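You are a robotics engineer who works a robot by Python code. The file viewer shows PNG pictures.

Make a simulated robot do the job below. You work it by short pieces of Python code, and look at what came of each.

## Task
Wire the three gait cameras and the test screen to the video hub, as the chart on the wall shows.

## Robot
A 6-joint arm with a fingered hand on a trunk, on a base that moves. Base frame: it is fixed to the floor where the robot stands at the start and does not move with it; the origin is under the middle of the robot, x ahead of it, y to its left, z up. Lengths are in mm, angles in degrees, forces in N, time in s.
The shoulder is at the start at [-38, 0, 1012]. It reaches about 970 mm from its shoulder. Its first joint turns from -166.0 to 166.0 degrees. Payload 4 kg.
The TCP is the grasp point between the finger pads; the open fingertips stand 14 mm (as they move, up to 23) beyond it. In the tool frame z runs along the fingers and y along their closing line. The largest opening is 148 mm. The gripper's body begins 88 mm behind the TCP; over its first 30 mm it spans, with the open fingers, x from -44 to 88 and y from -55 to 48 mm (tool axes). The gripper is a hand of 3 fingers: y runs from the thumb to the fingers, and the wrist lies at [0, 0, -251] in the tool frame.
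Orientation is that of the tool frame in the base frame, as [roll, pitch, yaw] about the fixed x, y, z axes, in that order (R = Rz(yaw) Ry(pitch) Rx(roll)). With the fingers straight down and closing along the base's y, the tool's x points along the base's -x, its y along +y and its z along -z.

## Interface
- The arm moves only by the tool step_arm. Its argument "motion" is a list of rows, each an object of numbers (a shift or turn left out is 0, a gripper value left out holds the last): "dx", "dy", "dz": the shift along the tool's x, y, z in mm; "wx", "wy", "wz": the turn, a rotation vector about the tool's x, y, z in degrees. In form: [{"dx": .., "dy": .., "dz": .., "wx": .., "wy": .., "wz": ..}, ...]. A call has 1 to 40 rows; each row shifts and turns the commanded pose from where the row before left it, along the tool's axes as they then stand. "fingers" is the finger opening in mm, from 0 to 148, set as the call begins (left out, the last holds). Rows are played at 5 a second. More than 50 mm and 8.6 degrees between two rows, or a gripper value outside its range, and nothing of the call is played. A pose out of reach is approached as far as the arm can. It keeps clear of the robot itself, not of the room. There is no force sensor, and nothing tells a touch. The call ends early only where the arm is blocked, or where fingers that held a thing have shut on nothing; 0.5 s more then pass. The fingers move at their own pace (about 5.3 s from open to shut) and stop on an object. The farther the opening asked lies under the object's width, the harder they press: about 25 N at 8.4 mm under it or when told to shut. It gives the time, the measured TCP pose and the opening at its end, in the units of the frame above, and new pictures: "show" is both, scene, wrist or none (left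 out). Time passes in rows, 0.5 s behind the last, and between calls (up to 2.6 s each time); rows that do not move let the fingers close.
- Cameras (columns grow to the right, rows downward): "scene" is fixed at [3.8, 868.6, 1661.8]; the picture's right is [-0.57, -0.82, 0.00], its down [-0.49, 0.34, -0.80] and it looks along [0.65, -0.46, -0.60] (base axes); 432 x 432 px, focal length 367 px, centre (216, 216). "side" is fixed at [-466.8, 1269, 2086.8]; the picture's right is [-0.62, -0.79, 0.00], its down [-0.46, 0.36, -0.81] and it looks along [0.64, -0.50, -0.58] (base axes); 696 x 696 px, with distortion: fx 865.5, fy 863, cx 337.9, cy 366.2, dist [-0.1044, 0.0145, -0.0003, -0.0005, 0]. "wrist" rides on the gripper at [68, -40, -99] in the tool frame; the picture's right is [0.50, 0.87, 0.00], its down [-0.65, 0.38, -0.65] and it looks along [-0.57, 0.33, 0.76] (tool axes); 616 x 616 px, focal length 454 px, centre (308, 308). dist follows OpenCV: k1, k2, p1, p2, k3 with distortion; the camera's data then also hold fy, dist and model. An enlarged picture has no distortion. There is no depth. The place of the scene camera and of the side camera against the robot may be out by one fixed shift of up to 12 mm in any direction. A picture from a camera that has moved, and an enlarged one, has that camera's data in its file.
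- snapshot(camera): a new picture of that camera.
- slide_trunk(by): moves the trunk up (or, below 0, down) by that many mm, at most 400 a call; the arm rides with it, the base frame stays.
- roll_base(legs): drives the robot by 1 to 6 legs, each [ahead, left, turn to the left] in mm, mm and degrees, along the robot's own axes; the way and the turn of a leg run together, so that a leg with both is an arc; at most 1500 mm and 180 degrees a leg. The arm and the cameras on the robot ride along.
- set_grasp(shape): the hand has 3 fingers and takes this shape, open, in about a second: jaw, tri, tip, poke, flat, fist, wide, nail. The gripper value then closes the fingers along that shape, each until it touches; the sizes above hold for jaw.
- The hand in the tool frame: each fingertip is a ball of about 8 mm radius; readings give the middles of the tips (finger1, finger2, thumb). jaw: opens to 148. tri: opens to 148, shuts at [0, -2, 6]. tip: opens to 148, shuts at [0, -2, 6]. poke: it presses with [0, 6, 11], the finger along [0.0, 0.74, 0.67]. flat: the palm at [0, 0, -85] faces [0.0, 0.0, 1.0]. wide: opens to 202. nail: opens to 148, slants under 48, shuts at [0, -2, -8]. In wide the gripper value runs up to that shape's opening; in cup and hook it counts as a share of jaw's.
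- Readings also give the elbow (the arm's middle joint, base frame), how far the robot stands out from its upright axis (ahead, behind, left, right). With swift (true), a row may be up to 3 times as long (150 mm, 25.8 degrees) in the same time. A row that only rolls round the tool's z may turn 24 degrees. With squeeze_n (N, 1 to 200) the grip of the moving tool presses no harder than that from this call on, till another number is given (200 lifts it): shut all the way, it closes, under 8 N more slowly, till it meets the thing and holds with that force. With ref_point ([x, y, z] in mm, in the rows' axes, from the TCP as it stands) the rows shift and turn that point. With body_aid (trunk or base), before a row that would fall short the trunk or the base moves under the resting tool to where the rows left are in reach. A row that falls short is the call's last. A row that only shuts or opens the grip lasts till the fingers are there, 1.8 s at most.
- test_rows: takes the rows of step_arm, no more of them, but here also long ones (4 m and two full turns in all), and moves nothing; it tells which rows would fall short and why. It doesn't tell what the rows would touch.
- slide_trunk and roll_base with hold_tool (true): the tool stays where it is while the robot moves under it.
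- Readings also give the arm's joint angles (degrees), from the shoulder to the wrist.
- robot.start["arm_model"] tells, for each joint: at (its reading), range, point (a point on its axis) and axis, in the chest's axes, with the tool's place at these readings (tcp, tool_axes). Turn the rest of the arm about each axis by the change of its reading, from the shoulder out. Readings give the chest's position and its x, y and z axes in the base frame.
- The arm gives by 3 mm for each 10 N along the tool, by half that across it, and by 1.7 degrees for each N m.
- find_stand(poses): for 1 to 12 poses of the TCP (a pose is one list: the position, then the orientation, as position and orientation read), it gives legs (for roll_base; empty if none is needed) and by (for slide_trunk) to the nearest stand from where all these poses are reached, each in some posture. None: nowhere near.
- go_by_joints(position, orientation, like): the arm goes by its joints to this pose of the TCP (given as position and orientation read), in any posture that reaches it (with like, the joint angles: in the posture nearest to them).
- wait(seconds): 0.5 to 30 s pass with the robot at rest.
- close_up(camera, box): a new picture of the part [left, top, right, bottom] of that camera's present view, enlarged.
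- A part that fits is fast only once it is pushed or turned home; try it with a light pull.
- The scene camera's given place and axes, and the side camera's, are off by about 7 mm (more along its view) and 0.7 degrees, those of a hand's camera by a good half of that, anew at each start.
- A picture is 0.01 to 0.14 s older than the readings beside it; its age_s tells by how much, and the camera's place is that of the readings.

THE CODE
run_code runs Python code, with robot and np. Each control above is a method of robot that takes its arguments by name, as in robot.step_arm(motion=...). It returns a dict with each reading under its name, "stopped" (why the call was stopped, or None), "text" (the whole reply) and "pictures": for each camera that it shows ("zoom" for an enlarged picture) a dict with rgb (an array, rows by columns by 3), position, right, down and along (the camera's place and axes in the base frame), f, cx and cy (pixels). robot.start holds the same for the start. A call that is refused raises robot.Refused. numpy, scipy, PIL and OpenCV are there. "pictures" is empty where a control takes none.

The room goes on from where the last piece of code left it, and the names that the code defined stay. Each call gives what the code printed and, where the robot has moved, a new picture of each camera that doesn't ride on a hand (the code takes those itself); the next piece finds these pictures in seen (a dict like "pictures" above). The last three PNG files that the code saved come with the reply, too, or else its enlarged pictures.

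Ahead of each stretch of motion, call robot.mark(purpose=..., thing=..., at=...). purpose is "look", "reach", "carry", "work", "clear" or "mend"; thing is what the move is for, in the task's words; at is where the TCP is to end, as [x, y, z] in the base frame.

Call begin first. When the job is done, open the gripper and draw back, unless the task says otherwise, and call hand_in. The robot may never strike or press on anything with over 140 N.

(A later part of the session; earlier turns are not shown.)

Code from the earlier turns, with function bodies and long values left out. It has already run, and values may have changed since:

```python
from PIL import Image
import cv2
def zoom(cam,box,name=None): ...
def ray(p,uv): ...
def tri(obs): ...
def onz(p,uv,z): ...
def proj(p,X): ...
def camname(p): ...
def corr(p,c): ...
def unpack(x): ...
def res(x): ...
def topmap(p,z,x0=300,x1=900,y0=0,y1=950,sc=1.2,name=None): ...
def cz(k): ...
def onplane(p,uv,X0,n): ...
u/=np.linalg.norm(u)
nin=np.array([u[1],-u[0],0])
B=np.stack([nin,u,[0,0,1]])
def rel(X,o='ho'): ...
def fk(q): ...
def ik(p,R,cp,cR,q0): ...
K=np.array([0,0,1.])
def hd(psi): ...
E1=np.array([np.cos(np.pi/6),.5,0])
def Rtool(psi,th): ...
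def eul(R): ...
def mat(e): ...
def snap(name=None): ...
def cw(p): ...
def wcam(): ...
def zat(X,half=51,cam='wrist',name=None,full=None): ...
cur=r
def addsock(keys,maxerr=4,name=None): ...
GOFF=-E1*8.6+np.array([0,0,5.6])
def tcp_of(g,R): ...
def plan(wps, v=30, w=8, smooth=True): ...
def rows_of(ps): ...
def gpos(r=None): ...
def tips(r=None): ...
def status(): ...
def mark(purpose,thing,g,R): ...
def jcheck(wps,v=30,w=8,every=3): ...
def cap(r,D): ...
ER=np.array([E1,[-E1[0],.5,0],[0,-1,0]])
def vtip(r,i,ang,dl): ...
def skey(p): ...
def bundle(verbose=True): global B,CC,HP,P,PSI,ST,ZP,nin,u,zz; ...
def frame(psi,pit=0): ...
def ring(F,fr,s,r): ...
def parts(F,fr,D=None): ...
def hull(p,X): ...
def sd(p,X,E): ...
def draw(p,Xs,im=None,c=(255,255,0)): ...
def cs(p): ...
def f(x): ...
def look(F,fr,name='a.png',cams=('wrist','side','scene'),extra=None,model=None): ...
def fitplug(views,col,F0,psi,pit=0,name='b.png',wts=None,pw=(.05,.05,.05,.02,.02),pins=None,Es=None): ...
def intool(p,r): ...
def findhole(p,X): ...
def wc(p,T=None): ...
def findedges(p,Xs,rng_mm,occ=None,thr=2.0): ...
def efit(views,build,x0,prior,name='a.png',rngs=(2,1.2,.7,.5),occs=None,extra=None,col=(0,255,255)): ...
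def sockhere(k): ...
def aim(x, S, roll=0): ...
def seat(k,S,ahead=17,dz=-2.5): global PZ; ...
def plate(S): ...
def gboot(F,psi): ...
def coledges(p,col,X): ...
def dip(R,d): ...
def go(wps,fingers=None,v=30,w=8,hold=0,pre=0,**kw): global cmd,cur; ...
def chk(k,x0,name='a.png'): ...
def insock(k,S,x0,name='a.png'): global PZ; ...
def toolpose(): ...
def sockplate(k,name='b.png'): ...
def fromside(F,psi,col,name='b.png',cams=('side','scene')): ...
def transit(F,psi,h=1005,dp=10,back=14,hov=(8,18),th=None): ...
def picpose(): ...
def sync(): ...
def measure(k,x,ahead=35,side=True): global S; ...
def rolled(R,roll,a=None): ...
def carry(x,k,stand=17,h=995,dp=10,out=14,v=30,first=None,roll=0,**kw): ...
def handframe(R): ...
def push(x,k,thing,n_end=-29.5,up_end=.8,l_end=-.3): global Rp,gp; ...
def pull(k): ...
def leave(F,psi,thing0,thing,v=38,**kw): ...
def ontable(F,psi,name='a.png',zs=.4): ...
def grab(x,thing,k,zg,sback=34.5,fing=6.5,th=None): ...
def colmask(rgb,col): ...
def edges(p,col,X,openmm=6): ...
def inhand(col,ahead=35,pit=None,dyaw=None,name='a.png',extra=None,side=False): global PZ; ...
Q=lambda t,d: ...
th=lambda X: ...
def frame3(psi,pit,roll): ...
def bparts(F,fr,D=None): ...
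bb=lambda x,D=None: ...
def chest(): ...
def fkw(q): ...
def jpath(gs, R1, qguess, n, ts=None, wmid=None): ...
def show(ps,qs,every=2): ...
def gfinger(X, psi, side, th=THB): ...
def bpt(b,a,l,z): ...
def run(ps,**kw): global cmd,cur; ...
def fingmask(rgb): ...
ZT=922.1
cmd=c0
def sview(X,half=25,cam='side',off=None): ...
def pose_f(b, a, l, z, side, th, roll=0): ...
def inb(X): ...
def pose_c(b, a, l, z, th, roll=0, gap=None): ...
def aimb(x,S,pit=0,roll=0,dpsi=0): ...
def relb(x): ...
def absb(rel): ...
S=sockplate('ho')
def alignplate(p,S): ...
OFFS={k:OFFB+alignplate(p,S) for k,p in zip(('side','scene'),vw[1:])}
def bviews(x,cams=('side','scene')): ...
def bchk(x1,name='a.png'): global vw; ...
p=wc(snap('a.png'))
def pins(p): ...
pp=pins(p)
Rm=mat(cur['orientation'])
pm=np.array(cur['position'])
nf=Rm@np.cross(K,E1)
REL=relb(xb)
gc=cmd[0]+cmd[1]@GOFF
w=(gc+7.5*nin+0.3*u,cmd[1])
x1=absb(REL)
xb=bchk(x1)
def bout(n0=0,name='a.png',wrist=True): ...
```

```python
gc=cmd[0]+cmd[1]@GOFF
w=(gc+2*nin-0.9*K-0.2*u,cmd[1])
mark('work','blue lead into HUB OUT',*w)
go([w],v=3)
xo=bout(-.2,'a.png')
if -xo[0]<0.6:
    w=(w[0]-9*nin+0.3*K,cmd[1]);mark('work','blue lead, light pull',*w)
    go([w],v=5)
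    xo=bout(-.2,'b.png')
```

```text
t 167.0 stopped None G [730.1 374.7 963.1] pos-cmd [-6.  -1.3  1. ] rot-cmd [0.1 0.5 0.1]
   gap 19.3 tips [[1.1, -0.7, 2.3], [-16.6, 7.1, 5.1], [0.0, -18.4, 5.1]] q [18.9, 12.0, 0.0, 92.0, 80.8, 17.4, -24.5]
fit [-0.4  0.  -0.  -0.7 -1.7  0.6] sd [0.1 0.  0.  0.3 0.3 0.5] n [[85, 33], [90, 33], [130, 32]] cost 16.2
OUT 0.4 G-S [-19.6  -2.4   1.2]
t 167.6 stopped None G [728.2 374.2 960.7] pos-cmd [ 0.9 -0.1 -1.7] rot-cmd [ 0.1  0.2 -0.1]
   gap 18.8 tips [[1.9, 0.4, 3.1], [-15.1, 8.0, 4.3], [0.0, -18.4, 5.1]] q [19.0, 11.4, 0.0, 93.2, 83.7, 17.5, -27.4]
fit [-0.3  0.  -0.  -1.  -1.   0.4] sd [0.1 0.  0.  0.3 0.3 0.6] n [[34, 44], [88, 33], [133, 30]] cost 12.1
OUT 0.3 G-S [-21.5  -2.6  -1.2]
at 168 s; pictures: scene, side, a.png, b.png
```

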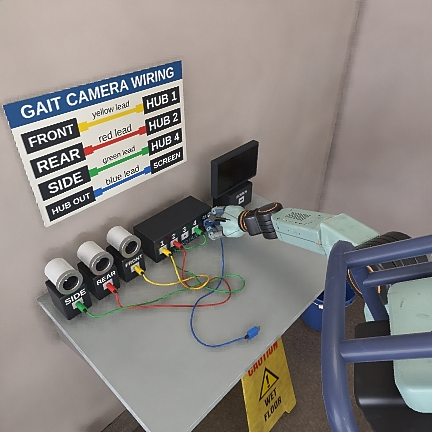

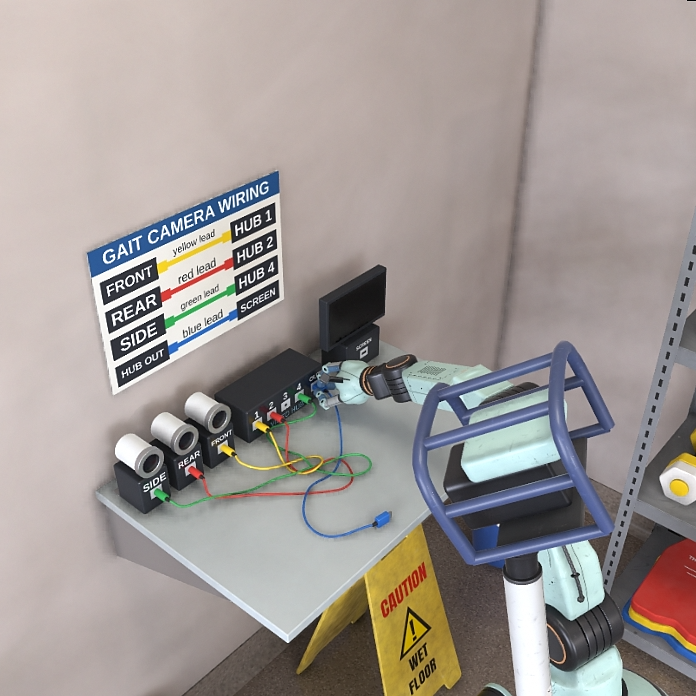

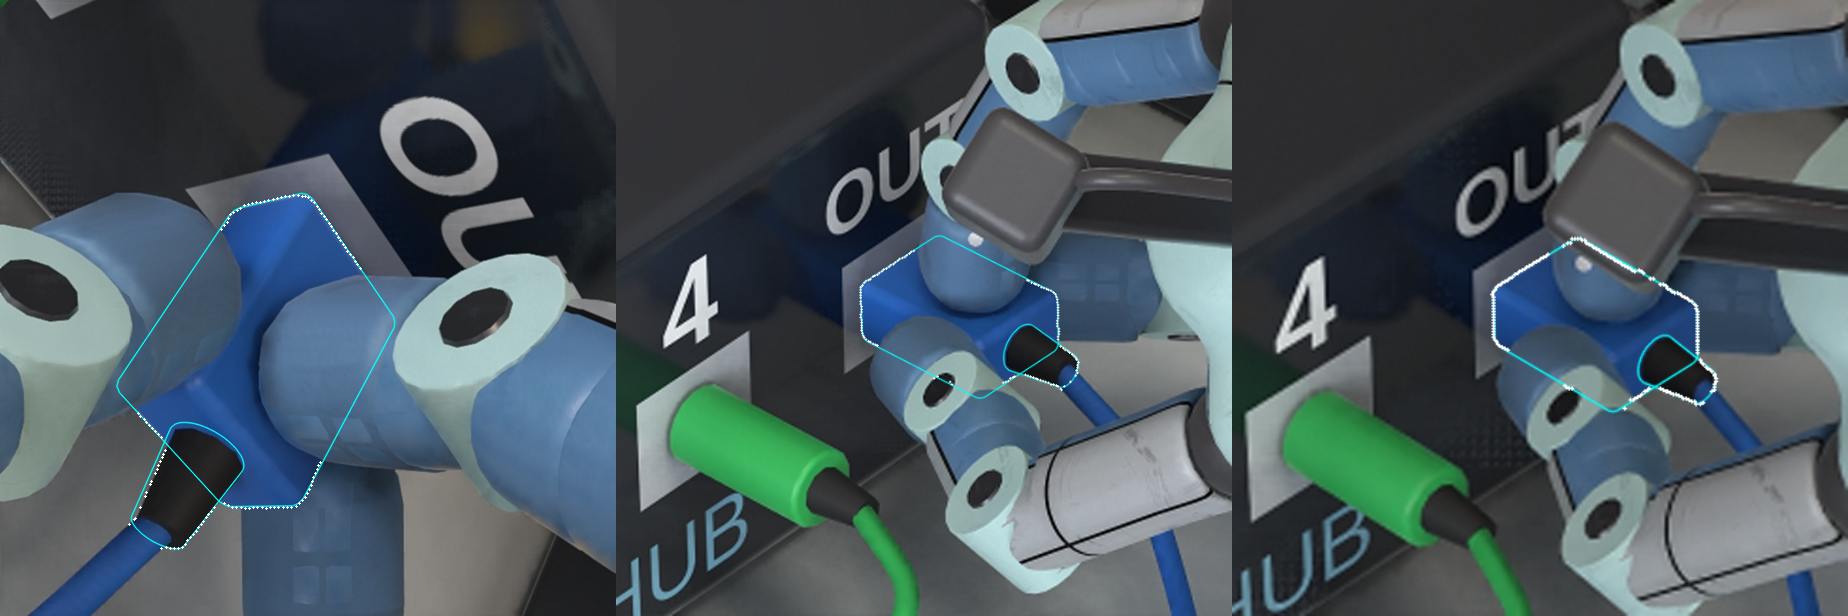

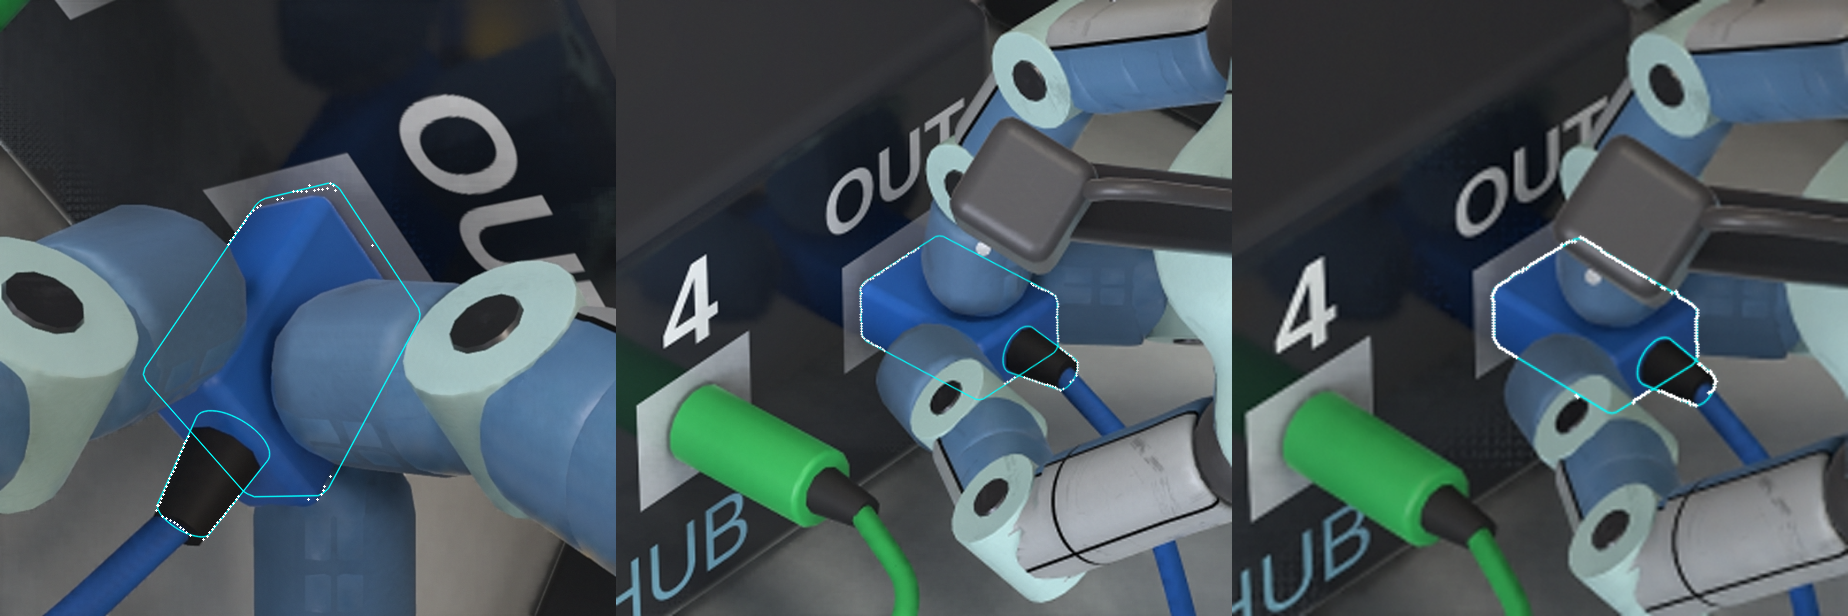

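```python
gc=cmd[0]+cmd[1]@GOFF
w=(gc-2*nin+0.4*K,cmd[1]);mark('work','blue lead, light pull',*w)
go([w],v=5)
xo=bout(-.2,'a.png',wrist=False)
v2=[sview(np.array([385,505,930.]),half=25),sview(np.array([385,505,930.]),half=18,cam='scene')]
Image.fromarray(np.hstack([cv2.resize(v['rgb'],(696,696)) for v in v2])).save('b.png')
z=zat(np.array([540,500,925]),half=110,cam='side',name='c.png')
```

```text
t 168.1 stopped None G [727.8 375.1 961.3] pos-cmd [ 2.3  1.2 -1.5] rot-cmd [ 0.2  0.1 -0.1]
   gap 18.7 tips [[3.3, 1.1, 4.4], [-14.8, 9.3, 4.8], [0.0, -18.4, 5.1]] q [19.0, 11.3, 0.0, 93.6, 85.3, 17.4, -29.0]
fit [-0.5  0.  -0.  -1.1  0.4  0.1] sd [0.1 0.  0.  0.3 0.3 0.6] n [[91, 32], [125, 33]] cost 10.8
OUT 0.5 G-S [-21.8  -1.6  -0.6]
at 168 s; pictures: scene, side, a.png, b.png, c.png
```

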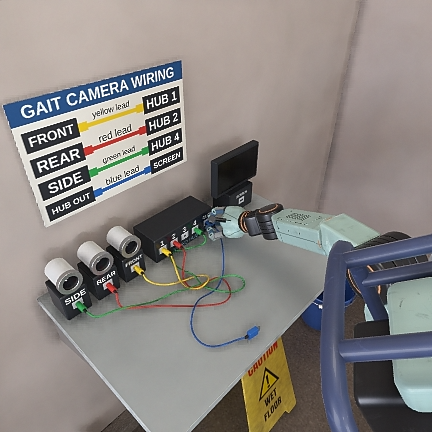

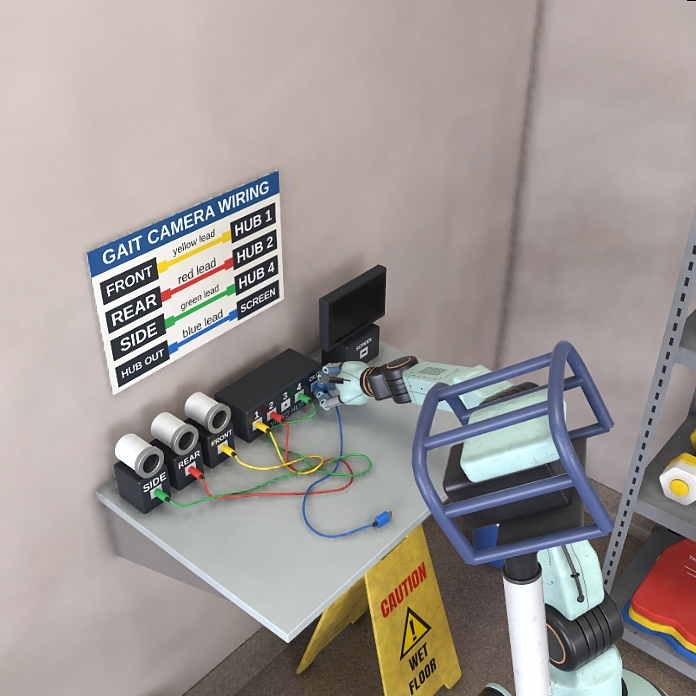

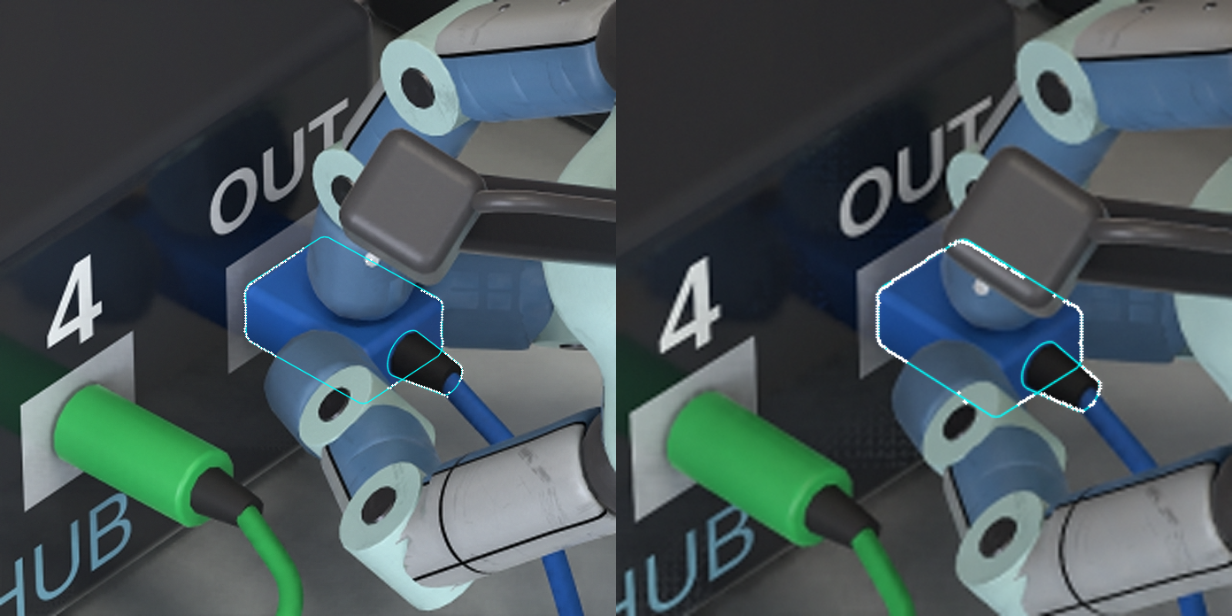

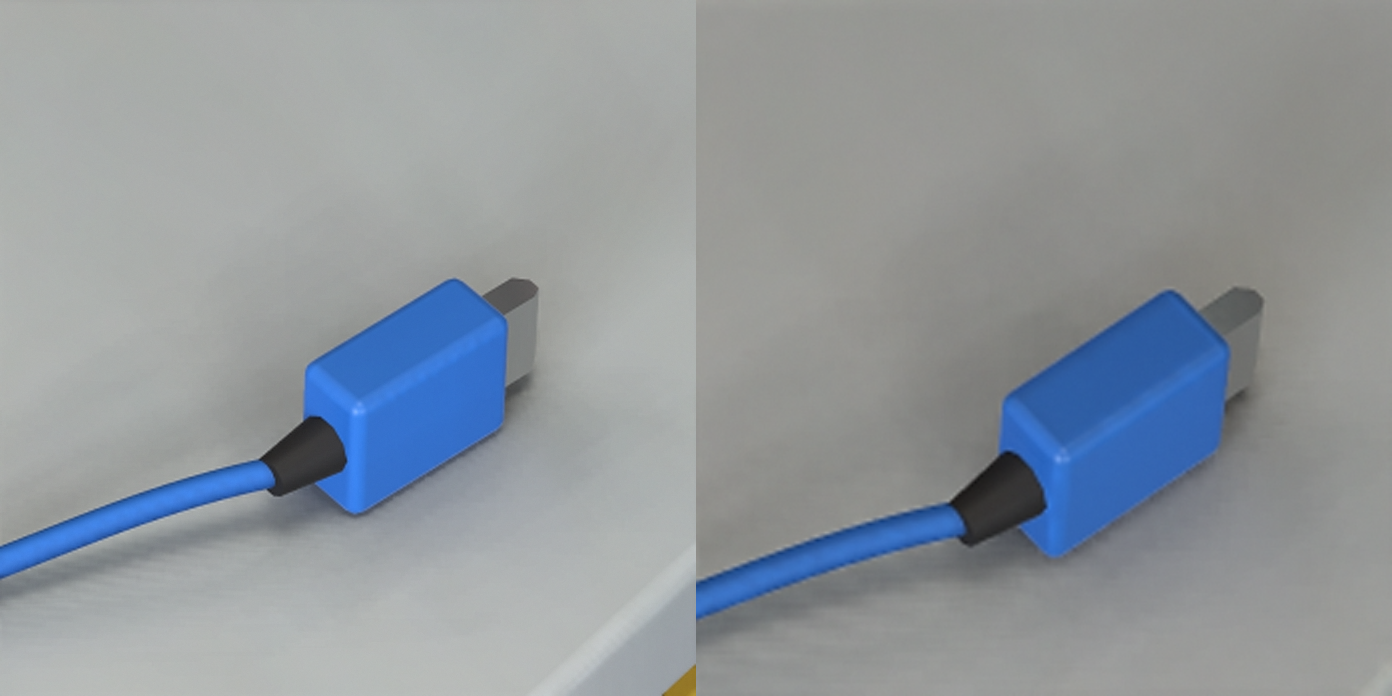

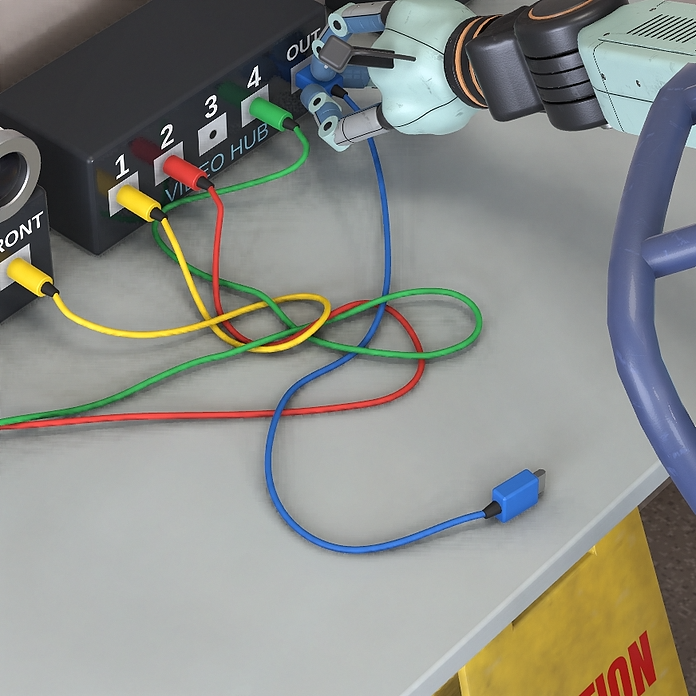

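```python
SHO=S.copy();OFFS_HO=dict(OFFS)
Ft=onz(v2[0],np.array([481,298.])*v2[0]['rgb'].shape[0]/696,ZT+20);print(Ft)
x0=np.r_[Ft[:2],ZT+10,-93,0,90]
x2=efit(v2,bb,x0,lambda x:(x-x0)/np.array([5,5,.1,10,.5,1]),name='a.png',rngs=(3,2,1.2,.7,.5))
B2w=x2.copy();GB=23.5
gp,Rp=pose_f(B2w,-21.5,27,30,-1,42,8)
g0=cmd[0]+cmd[1]@GOFF
gs=[g0-14*nin+16*K,np.array([640,385,1000.]),np.array([520,460,990.]),gp]
ps,qs=jpath(gs,Rp,[-25,12,84,145,-101,15],19,ts=[0,.1,.33,.65,1])
show(ps,qs)
```

```text
[372.6 495.9 942.1]
fit [372.1 495.6 932.2 -88.4  -1.   90. ] sd [0.1 0.1 0.1 0.2 0.3 0.3] n [[150, 49, 35], [154, 46, 41]] cost 29.5
0 G [723.4 372.9 966.4] wrist [ 504.9  342.6 1097.7] cam z 1061 yaw 7 tilt 61 roll 1 [ 18.5  10.1  94.8  86.7  15.2 -28.5]
2 G [707.7 371.3 981.2] wrist [ 484.9  373.3 1108.8] cam z 1079 yaw -4 tilt 62 roll 6 [ 14.8   6.1  98.6  91.9   4.1 -23.5]
4 G [672.9 377.  995.1] wrist [ 453.3  412.4 1123.4] cam z 1099 yaw -17 tilt 62 roll 12 [  9.5   0.6 103.6  98.   -9.  -17.6]
6 G [631.7 387.8 999.9] wrist [ 422.9  451.1 1135.2] cam z 1111 yaw -28 tilt 60 roll 17 [  3.2  -4.  107.5 104.2 -22.1 -11.7]
8 G [587.4 413.1 997.5] wrist [ 394.1  494.6 1145.5] cam z 1116 yaw -38 tilt 57 roll 21 [ -4.9  -7.3 110.  110.3 -35.2  -5.8]
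10 G [542.1 445.6 992.9] wrist [ 368.1  539.2 1156.9] cam z 1117 yaw -46 tilt 52 roll 23 [-13.8  -9.2 110.6 116.4 -48.3   0.1]
12 G [502.  470.4 986.9] wrist [ 355.   579.1 1167.2] cam z 1114 yaw -55 tilt 47 roll 22 [-21.1  -8.5 108.5 122.5 -61.4   6. ]
14 G [465.3 491.1 976.8] wrist [ 355.5  619.1 1170.4] cam z 1104 yaw -66 tilt 43 roll 18 [-26.7  -5.1 104.3 128.7 -74.5  11.9]
16 G [431.5 509.3 963.3] wrist [ 369.9  660.8 1161.3] cam z 1086 yaw -79 tilt 41 roll 12 [-30.1   0.8  98.6 134.8 -87.6  17.8]
18 G [415.  517.7 955.3] wrist [ 383.   682.2 1149.8] cam z 1074 yaw -86 tilt 43 roll 8 [-31.    4.8  95.1 138.  -94.4  20.8]
max step 28.211587723561323 6.954519134692564
every row is in reach
fingertips at the last pose, as now bent (base frame): [[415.0, 511.0, 963.0], [401.0, 519.0, 952.0], [432.0, 520.0, 956.0]]
at 168 s; pictures: scene, side, a.png
```

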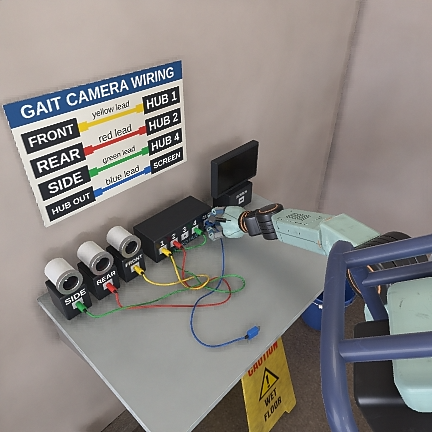

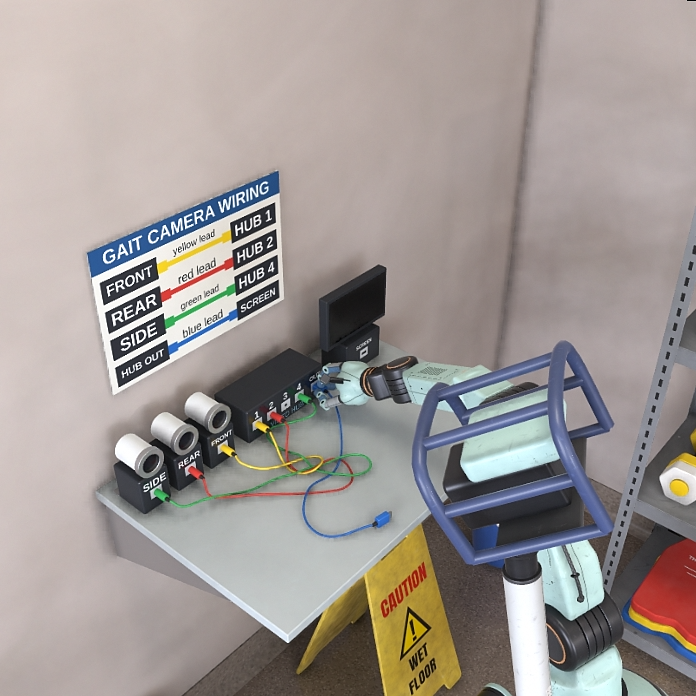

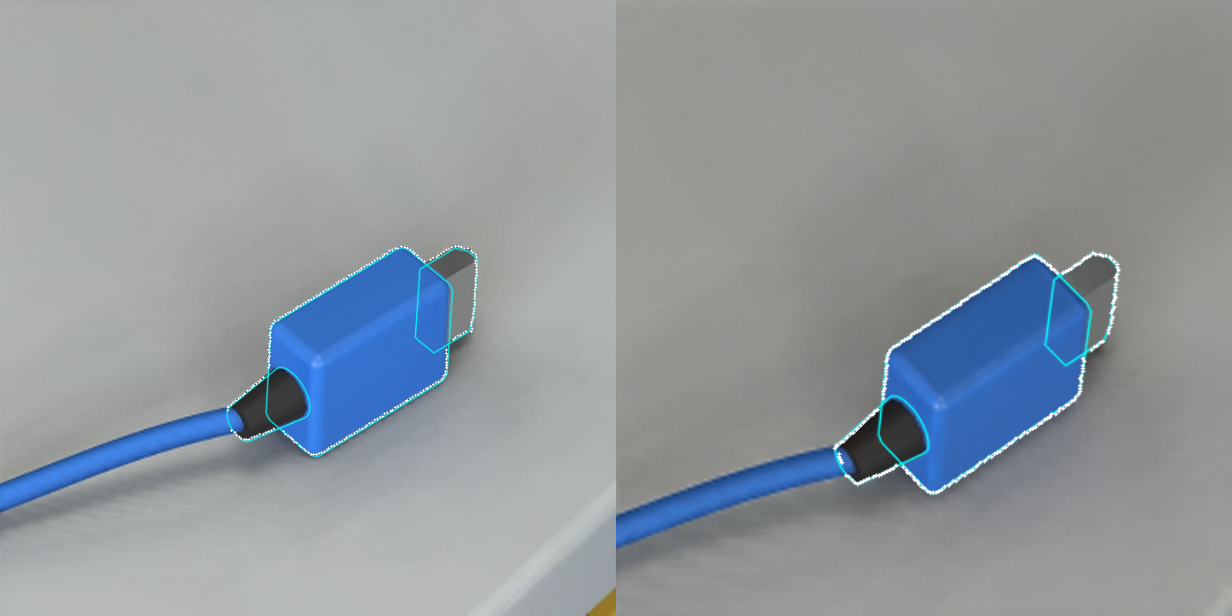

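```python
gs=[g0-16*nin+12*K,np.array([640,385,995.]),np.array([520,460,988.]),gp]
ps,qs=jpath(gs,Rp,[-25,12,84,145,-101,15],19,ts=[0,.1,.33,.65,1])
mark('reach','blue lead, second plug',gp,Rp)
run([tuple(cmd)]*2+ps,fingers=27,squeeze_n=5)
fr2=np.array(frame(B2w[3]))
def inb(X): 
    d=(np.atleast_2d(X)-B2w[:3])@fr2.T;d[:,2]=np.atleast_2d(X)[:,2]-ZT;return d
print(inb(tips()))
S=SHO;xo=bout(-.2,'b.png',wrist=False)
def tviews(x):
    c=x[:3]-12*hd(x[3]);return [wc(zat(c,half=110)),sview(c),sview(c,half=18,cam='scene')]
vw=tviews(x2)
Image.fromarray(np.hstack([cv2.resize(draw(v,bb(x2)),(616,616)) for v in vw])).save('a.png')
```

```text
t 173.6 stopped None G [415.8 519.7 953.2] pos-cmd [ 0.9  2.  -2.1] rot-cmd [ 0.1  0.3 -0.2]
   gap 28.1 tips [[17.5, 9.9, 5.7], [-19.0, 10.0, 6.8], [-0.6, -23.2, 4.5]] q [-30.9, 5.3, 0.0, 94.6, 138.2, -94.6, 20.7]
[[ -1.4  41.9  50. ]
 [-24.2  26.7  25.9]
 [-26.1  64.2  32.2]]
fit [-0.7  0.  -0.  -1.6  0.2 -0. ] sd [0.1 0.  0.  0.3 0.3 0.4] n [[187, 32], [186, 33]] cost 7.1
OUT 0.7 G-S [-299.9  200.7   -8.7]
at 174 s; pictures: scene, side, b.png, a.png
```

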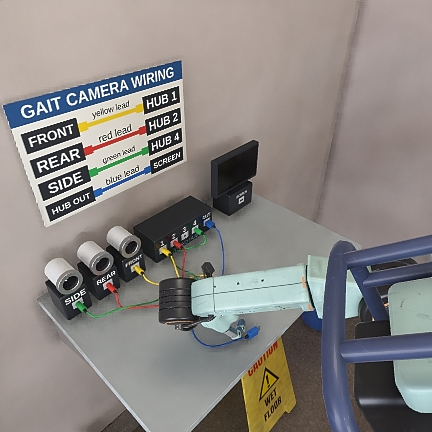

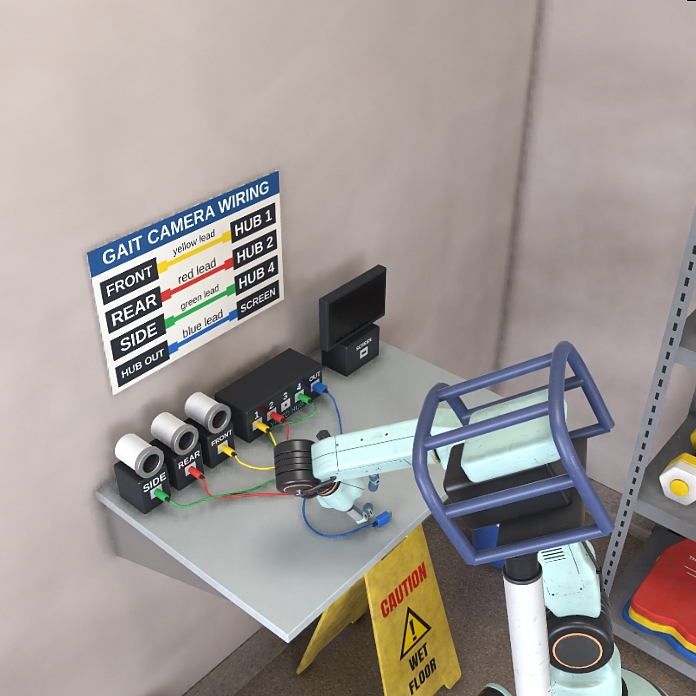

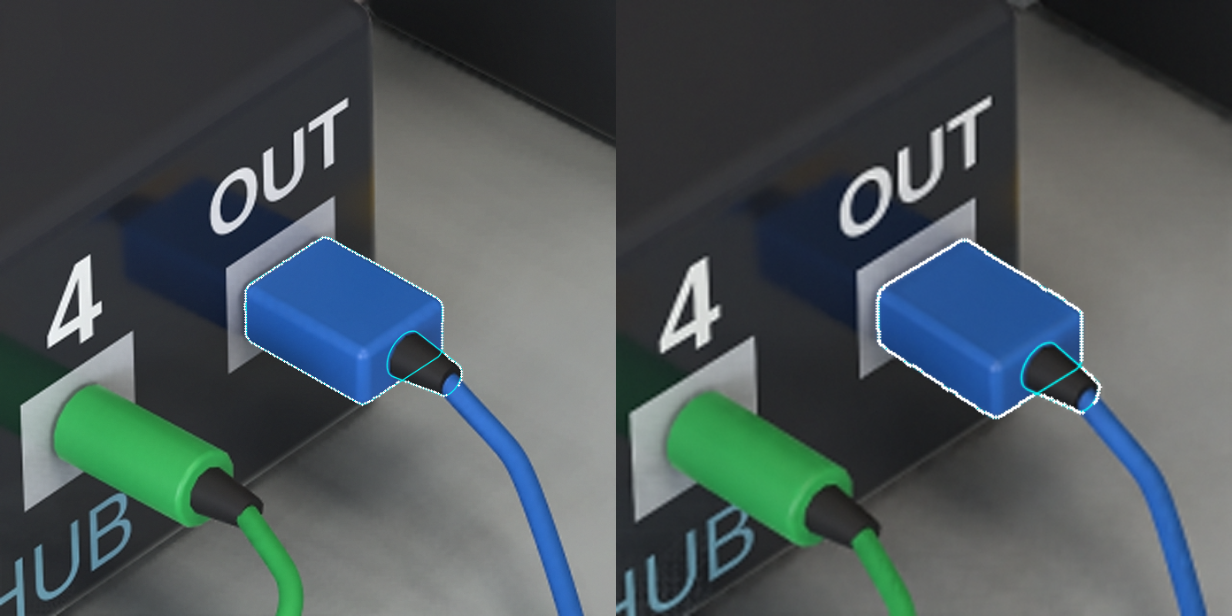

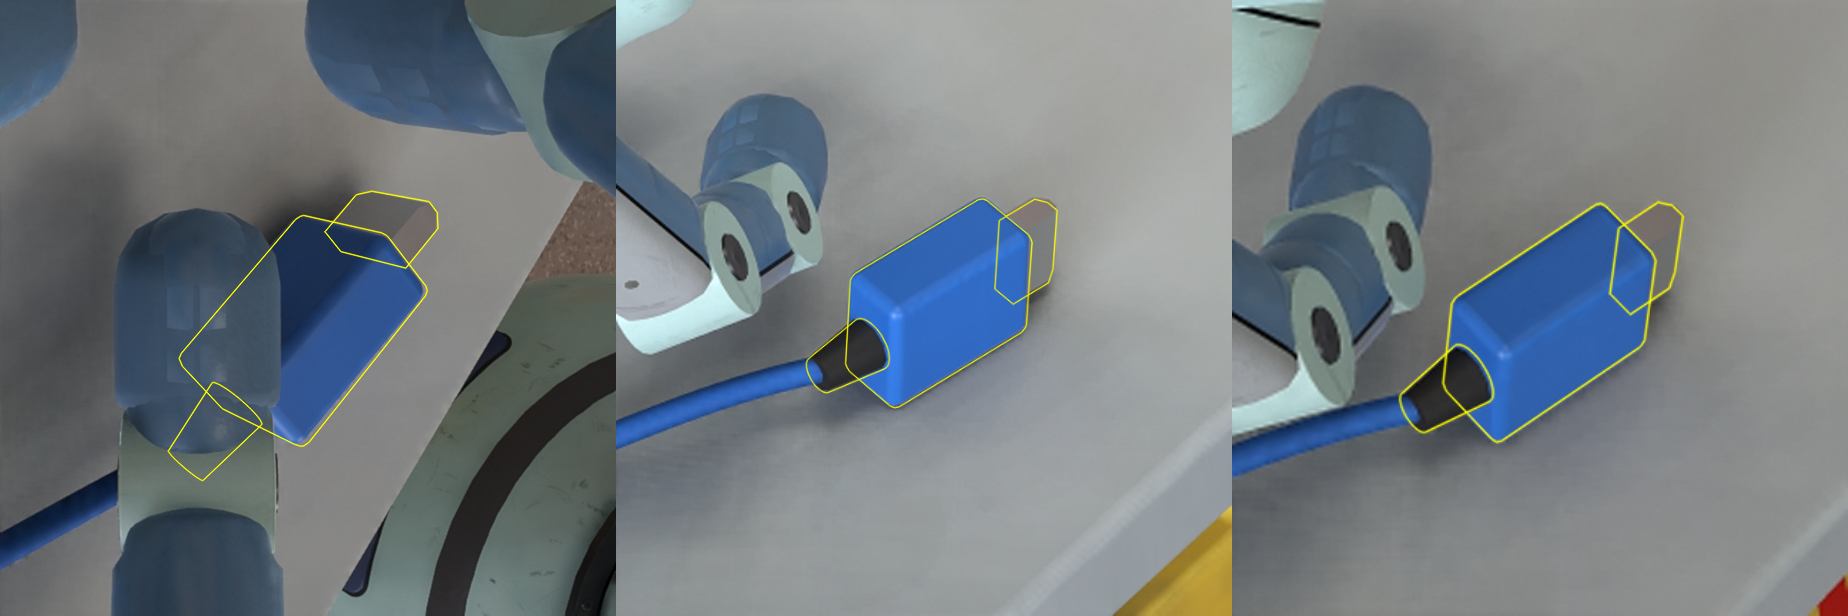

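```python
dz=1.9
wps=[pose_f(B2w,-18,l,z+dz,-1,42,r) for l,z,r in((15,20.8,8),(8,24,8),(2,25.5,8),(-5,25.3,7))]
mark('work','blue lead, second plug',*wps[-1])
go(wps,v=6,fingers=GB)
print(inb(tips()))
x0=np.r_[bpt(B2w,0,-11,11),B2w[3],-2,-35]
vw=tviews(x0)
Image.fromarray(np.hstack([cv2.resize(draw(v,bb(x0)),(616,616)) for v in vw])).save('a.png')
```

```text
t 175.3 stopped None G [386.  515.1 950.4] pos-cmd [ 2.8  1.8 -1.8] rot-cmd [-0.  -0.1 -0.1]
   gap 23.2 tips [[16.6, 10.2, 6.2], [-17.1, 9.7, 6.0], [0.2, -20.1, 5.8]] q [-33.0, 1.9, 0.0, 100.2, 139.2, -94.6, 23.2]
[[  2.2  11.6  46.4]
 [-19.8  -2.3  25. ]
 [-19.8  31.9  29.4]]
at 175 s; pictures: scene, side, a.png
```

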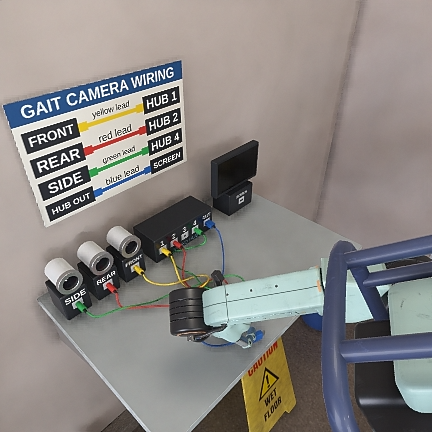

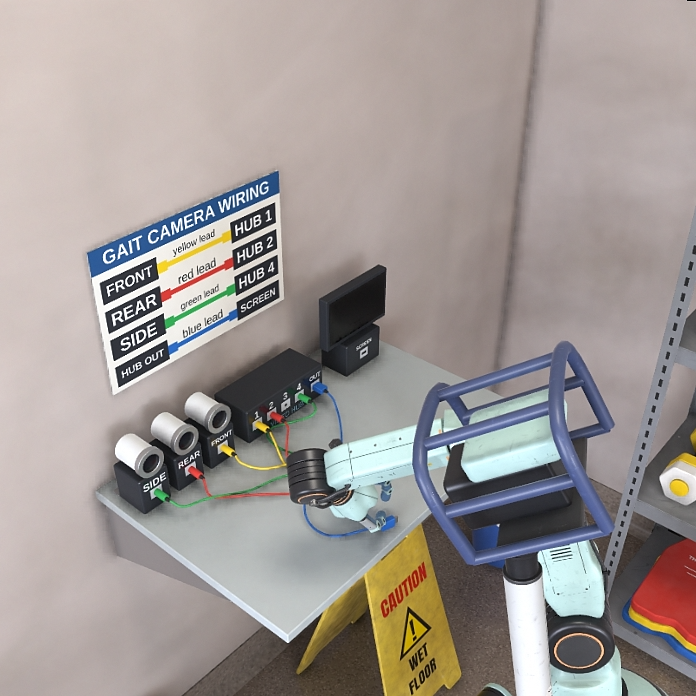

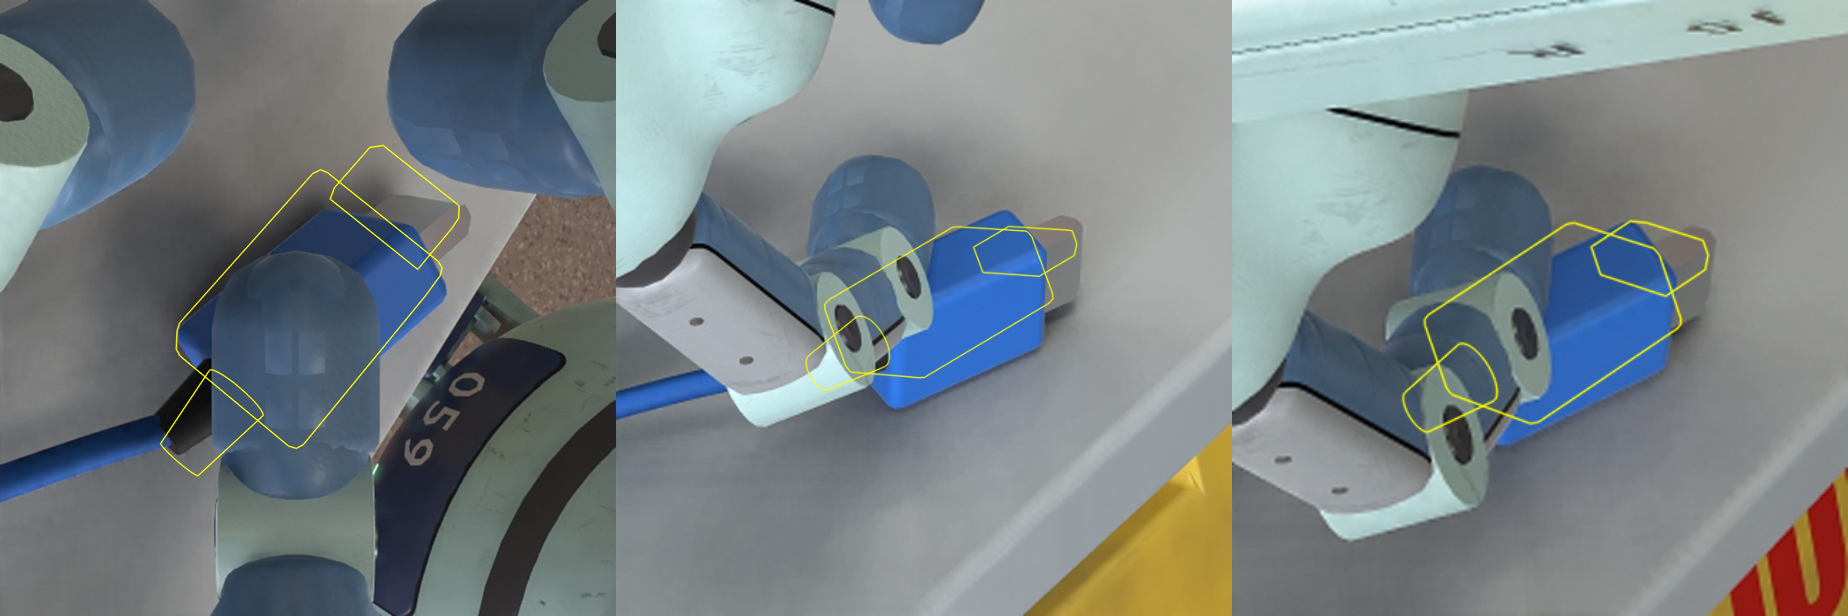

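```python
x0=np.r_[bpt(B2w,0,-14,10),B2w[3]-8,0,90]
x2=efit(vw,bb,x0,lambda x:(x-x0)/np.array([5,5,.5,10,2,10]),name='a.png',rngs=(3,2,1.2,.7,.5))
print(inb(x2[:3]),inb(x2[:3]-27.5*frame3(*x2[3:])[0]))
M=np.array(frame(x2[3]));print('tips in plug',(tips()-np.r_[x2[:2],ZT])@M.T)
s=vw[1]['rgb'].shape[0]/616
for px in [(1232-616,325),(880-616,612)]:
    X=onz(vw[1],np.array(px)*s,ZT);print(X,inb(X))
Image.fromarray(vw[1]['rgb']).save('b.png')
```

```text
fit [357.3 494.4 932.4 -97.6  -0.1  89.4] sd [0.  0.1 0.1 0.1 0.2 0.4] n [[51, 41, 41], [118, 53, 8], [110, 51, 7]] cost 26.2
[[  0.9 -14.8  10.3]] [[-26.3 -10.4  10.3]]
tips in plug [[ -2.9  26.2  46.4]
 [-22.4   9.1  25. ]
 [-27.9  42.8  29.4]]
[338.1 469.5 922.1] [[ 25.1 -34.7  -0. ]]
[326.7 549.1 922.1] [[-54.7 -43.9  -0. ]]
at 175 s; pictures: a.png, b.png
```

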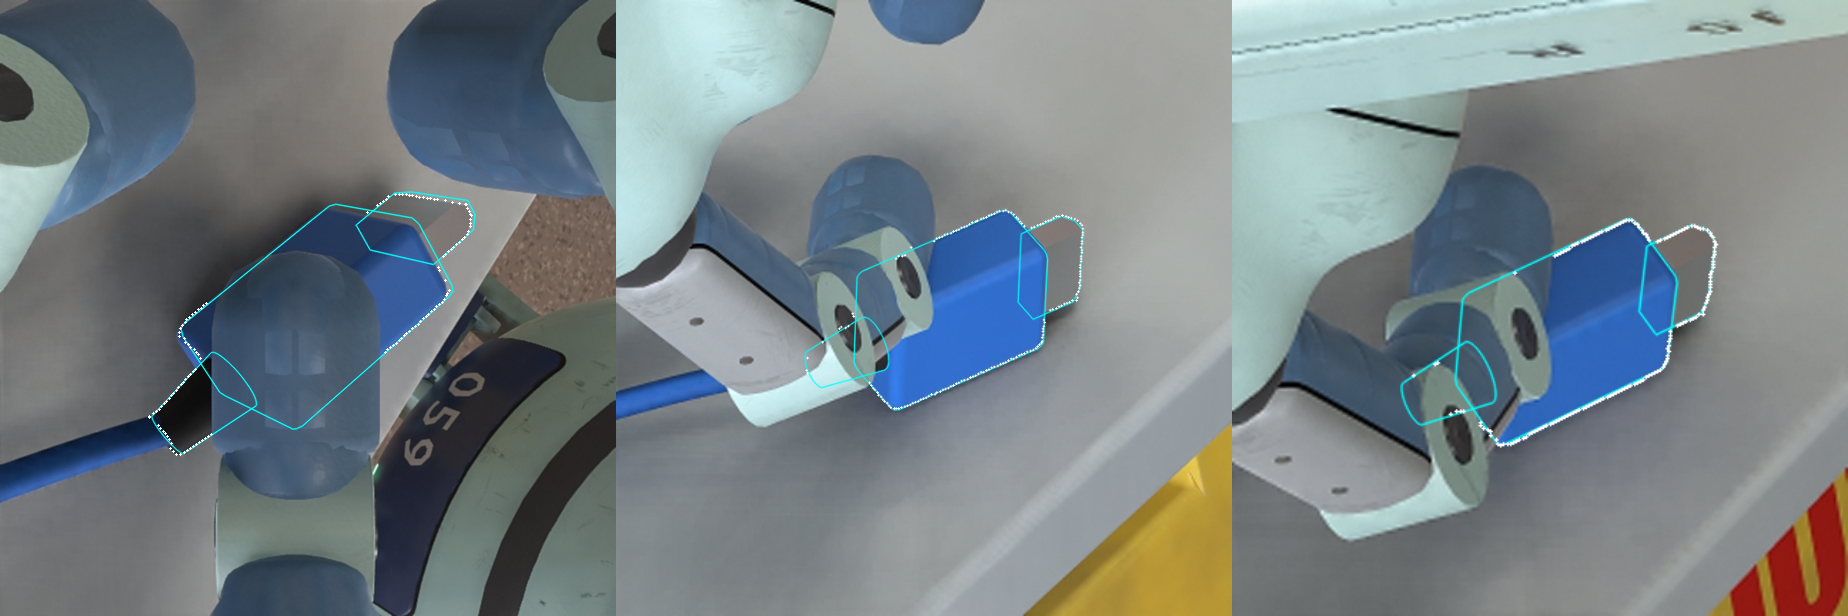

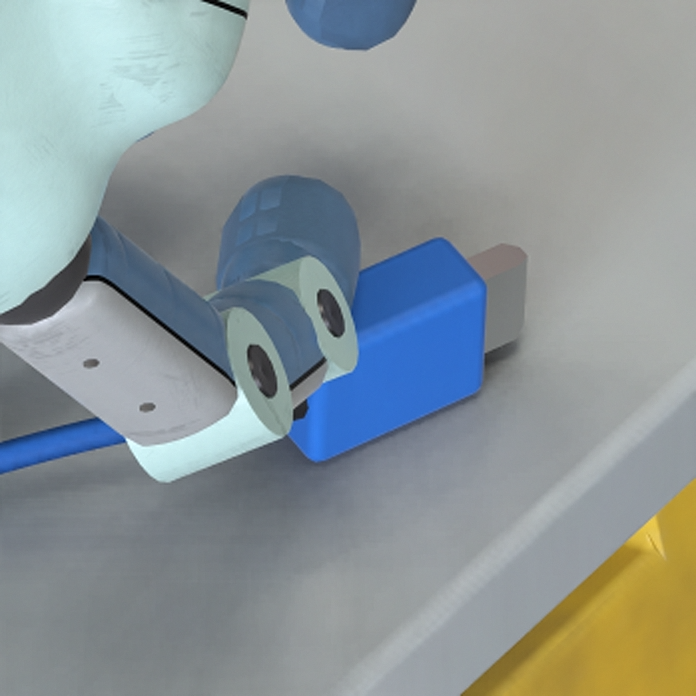

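```python
import linecache
ks=[k for k in linecache.cache if not k.endswith('.py') or 'site-packages' not in k and '/lib/' not in k]
print(pose_f.__code__.co_filename,aimb.__code__.co_filename,len(ks),ks[-25:])
```

```text
code100 code109 124 ['code99', 'code100', 'code101', 'code102', 'code103', 'code104', 'code105', 'code106', 'code107', 'code108', 'code109', 'code110', 'code111', 'code112', 'code113', 'code114', 'code115', 'code116', 'code117', 'code118', 'code119', 'code120', 'code121', 'code122', 'code123']
at 175 s; pictures: none, as the robot has not moved
```

```python
B2w=x2.copy();fr2=np.array(frame(B2w[3]))
def pf2(a,l,z,th=42,roll=5,dpsi=0):
    R=rolled(Rtool(B2w[3]+dpsi,th),roll,hd(B2w[3]+dpsi));t=ER[1]*(GB/2+7.6)+[0,0,5.8]
    return bpt(B2w,a,l,z+dz)-R@t+R@GOFF,R
dz=2.0
w1=[pf2(-19.5,6.5,29.5,dpsi=6,roll=6),pf2(-19,1.2,29.5,dpsi=2,roll=5),pf2(-19,0.6,26.2,roll=4)]
w2=[pf2(-19,-4.8,27.4,roll=4),pf2(-19,-11.9,27.9,roll=4),pf2(-19,-14.5,27.6,roll=4)]
ps=[(tcp_of(g,R),R) for g,R in w1];ps+=ps[-1:];c0=list(cmd);cmd=list(ps[-1]);ps+=plan(w2,v=4.5);cmd=c0
mark('mend','blue lead, second plug',*w2[-1])
run(ps)
print(inb(tips()))
x0=np.r_[bpt(B2w,0,-7,11.6),B2w[3],0,-55]
vw=tviews(x0)
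Image.fromarray(np.hstack([cv2.resize(draw(v,bb(x0)),(616,616)) for v in vw])).save('a.png')
```

```text
t 177.5 stopped None G [363.3 514.  952.2] pos-cmd [ 1.4  1.8 -1.5] rot-cmd [ 0.  -0.2 -0. ]
   gap 23.2 tips [[16.6, 10.2, 6.2], [-17.1, 9.7, 6.0], [0.2, -20.1, 5.8]] q [-31.8, 3.5, 0.0, 97.4, 145.0, -100.4, 27.1]
[[  1.    1.4  48.4]
 [-21.  -13.5  27.7]
 [-21.1  20.8  30.4]]
at 178 s; pictures: scene, side, a.png
```

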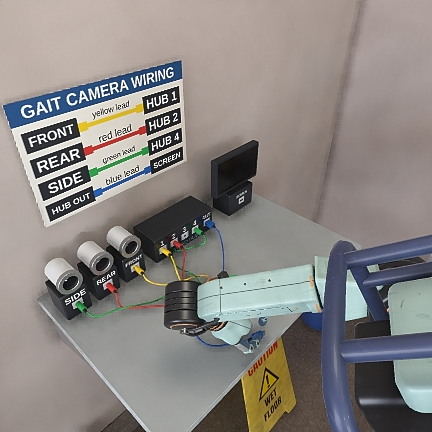

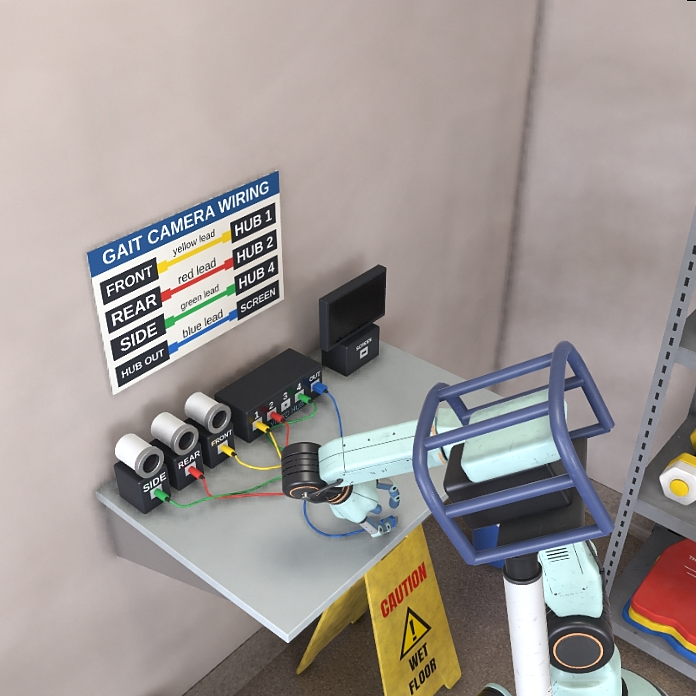

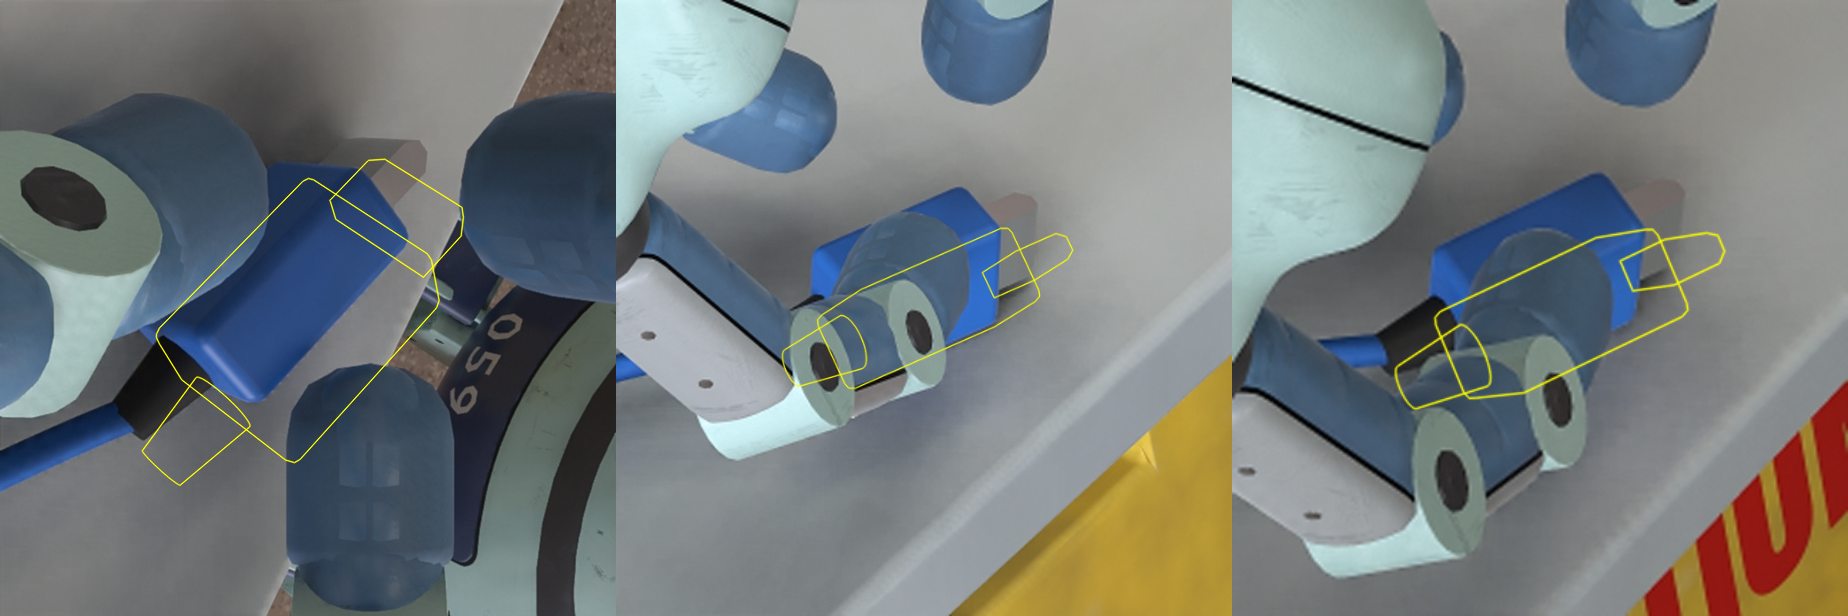

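```python
x0=B2w.copy()
x2=efit(vw,bb,x0,lambda x:(x-x0)/np.array([5,5,2,10,2,10]),name='b.png',rngs=(2,1.2,.7,.5))
print(inb(x2[:3]))
ims=[]
for v in vw:
    im=draw(v,bb(x2))
    for t in tips():
        c=proj(v,t);r=7.6*v['f']/((t-v['position'])@v['along'])
        cv2.circle(im,tuple(int(k*8) for k in c),int(r*8),(255,0,0),1,cv2.LINE_AA,3);cv2.drawMarker(im,tuple(int(k) for k in c),(255,0,0),markerSize=8)
    ims.append(cv2.resize(im,(800,800)))
Image.fromarray(np.hstack(ims[:2])).save('a.png')
```

```text
fit [356.7 494.1 932.5 -97.5   0.4  90.6] sd [0.  0.  0.1 0.1 0.2 0.3] n [[95, 44, 50], [97, 53, 14], [96, 49, 43]] cost 22.9
[[ 0.3 -0.5 10.4]]
at 178 s; pictures: b.png, a.png
```

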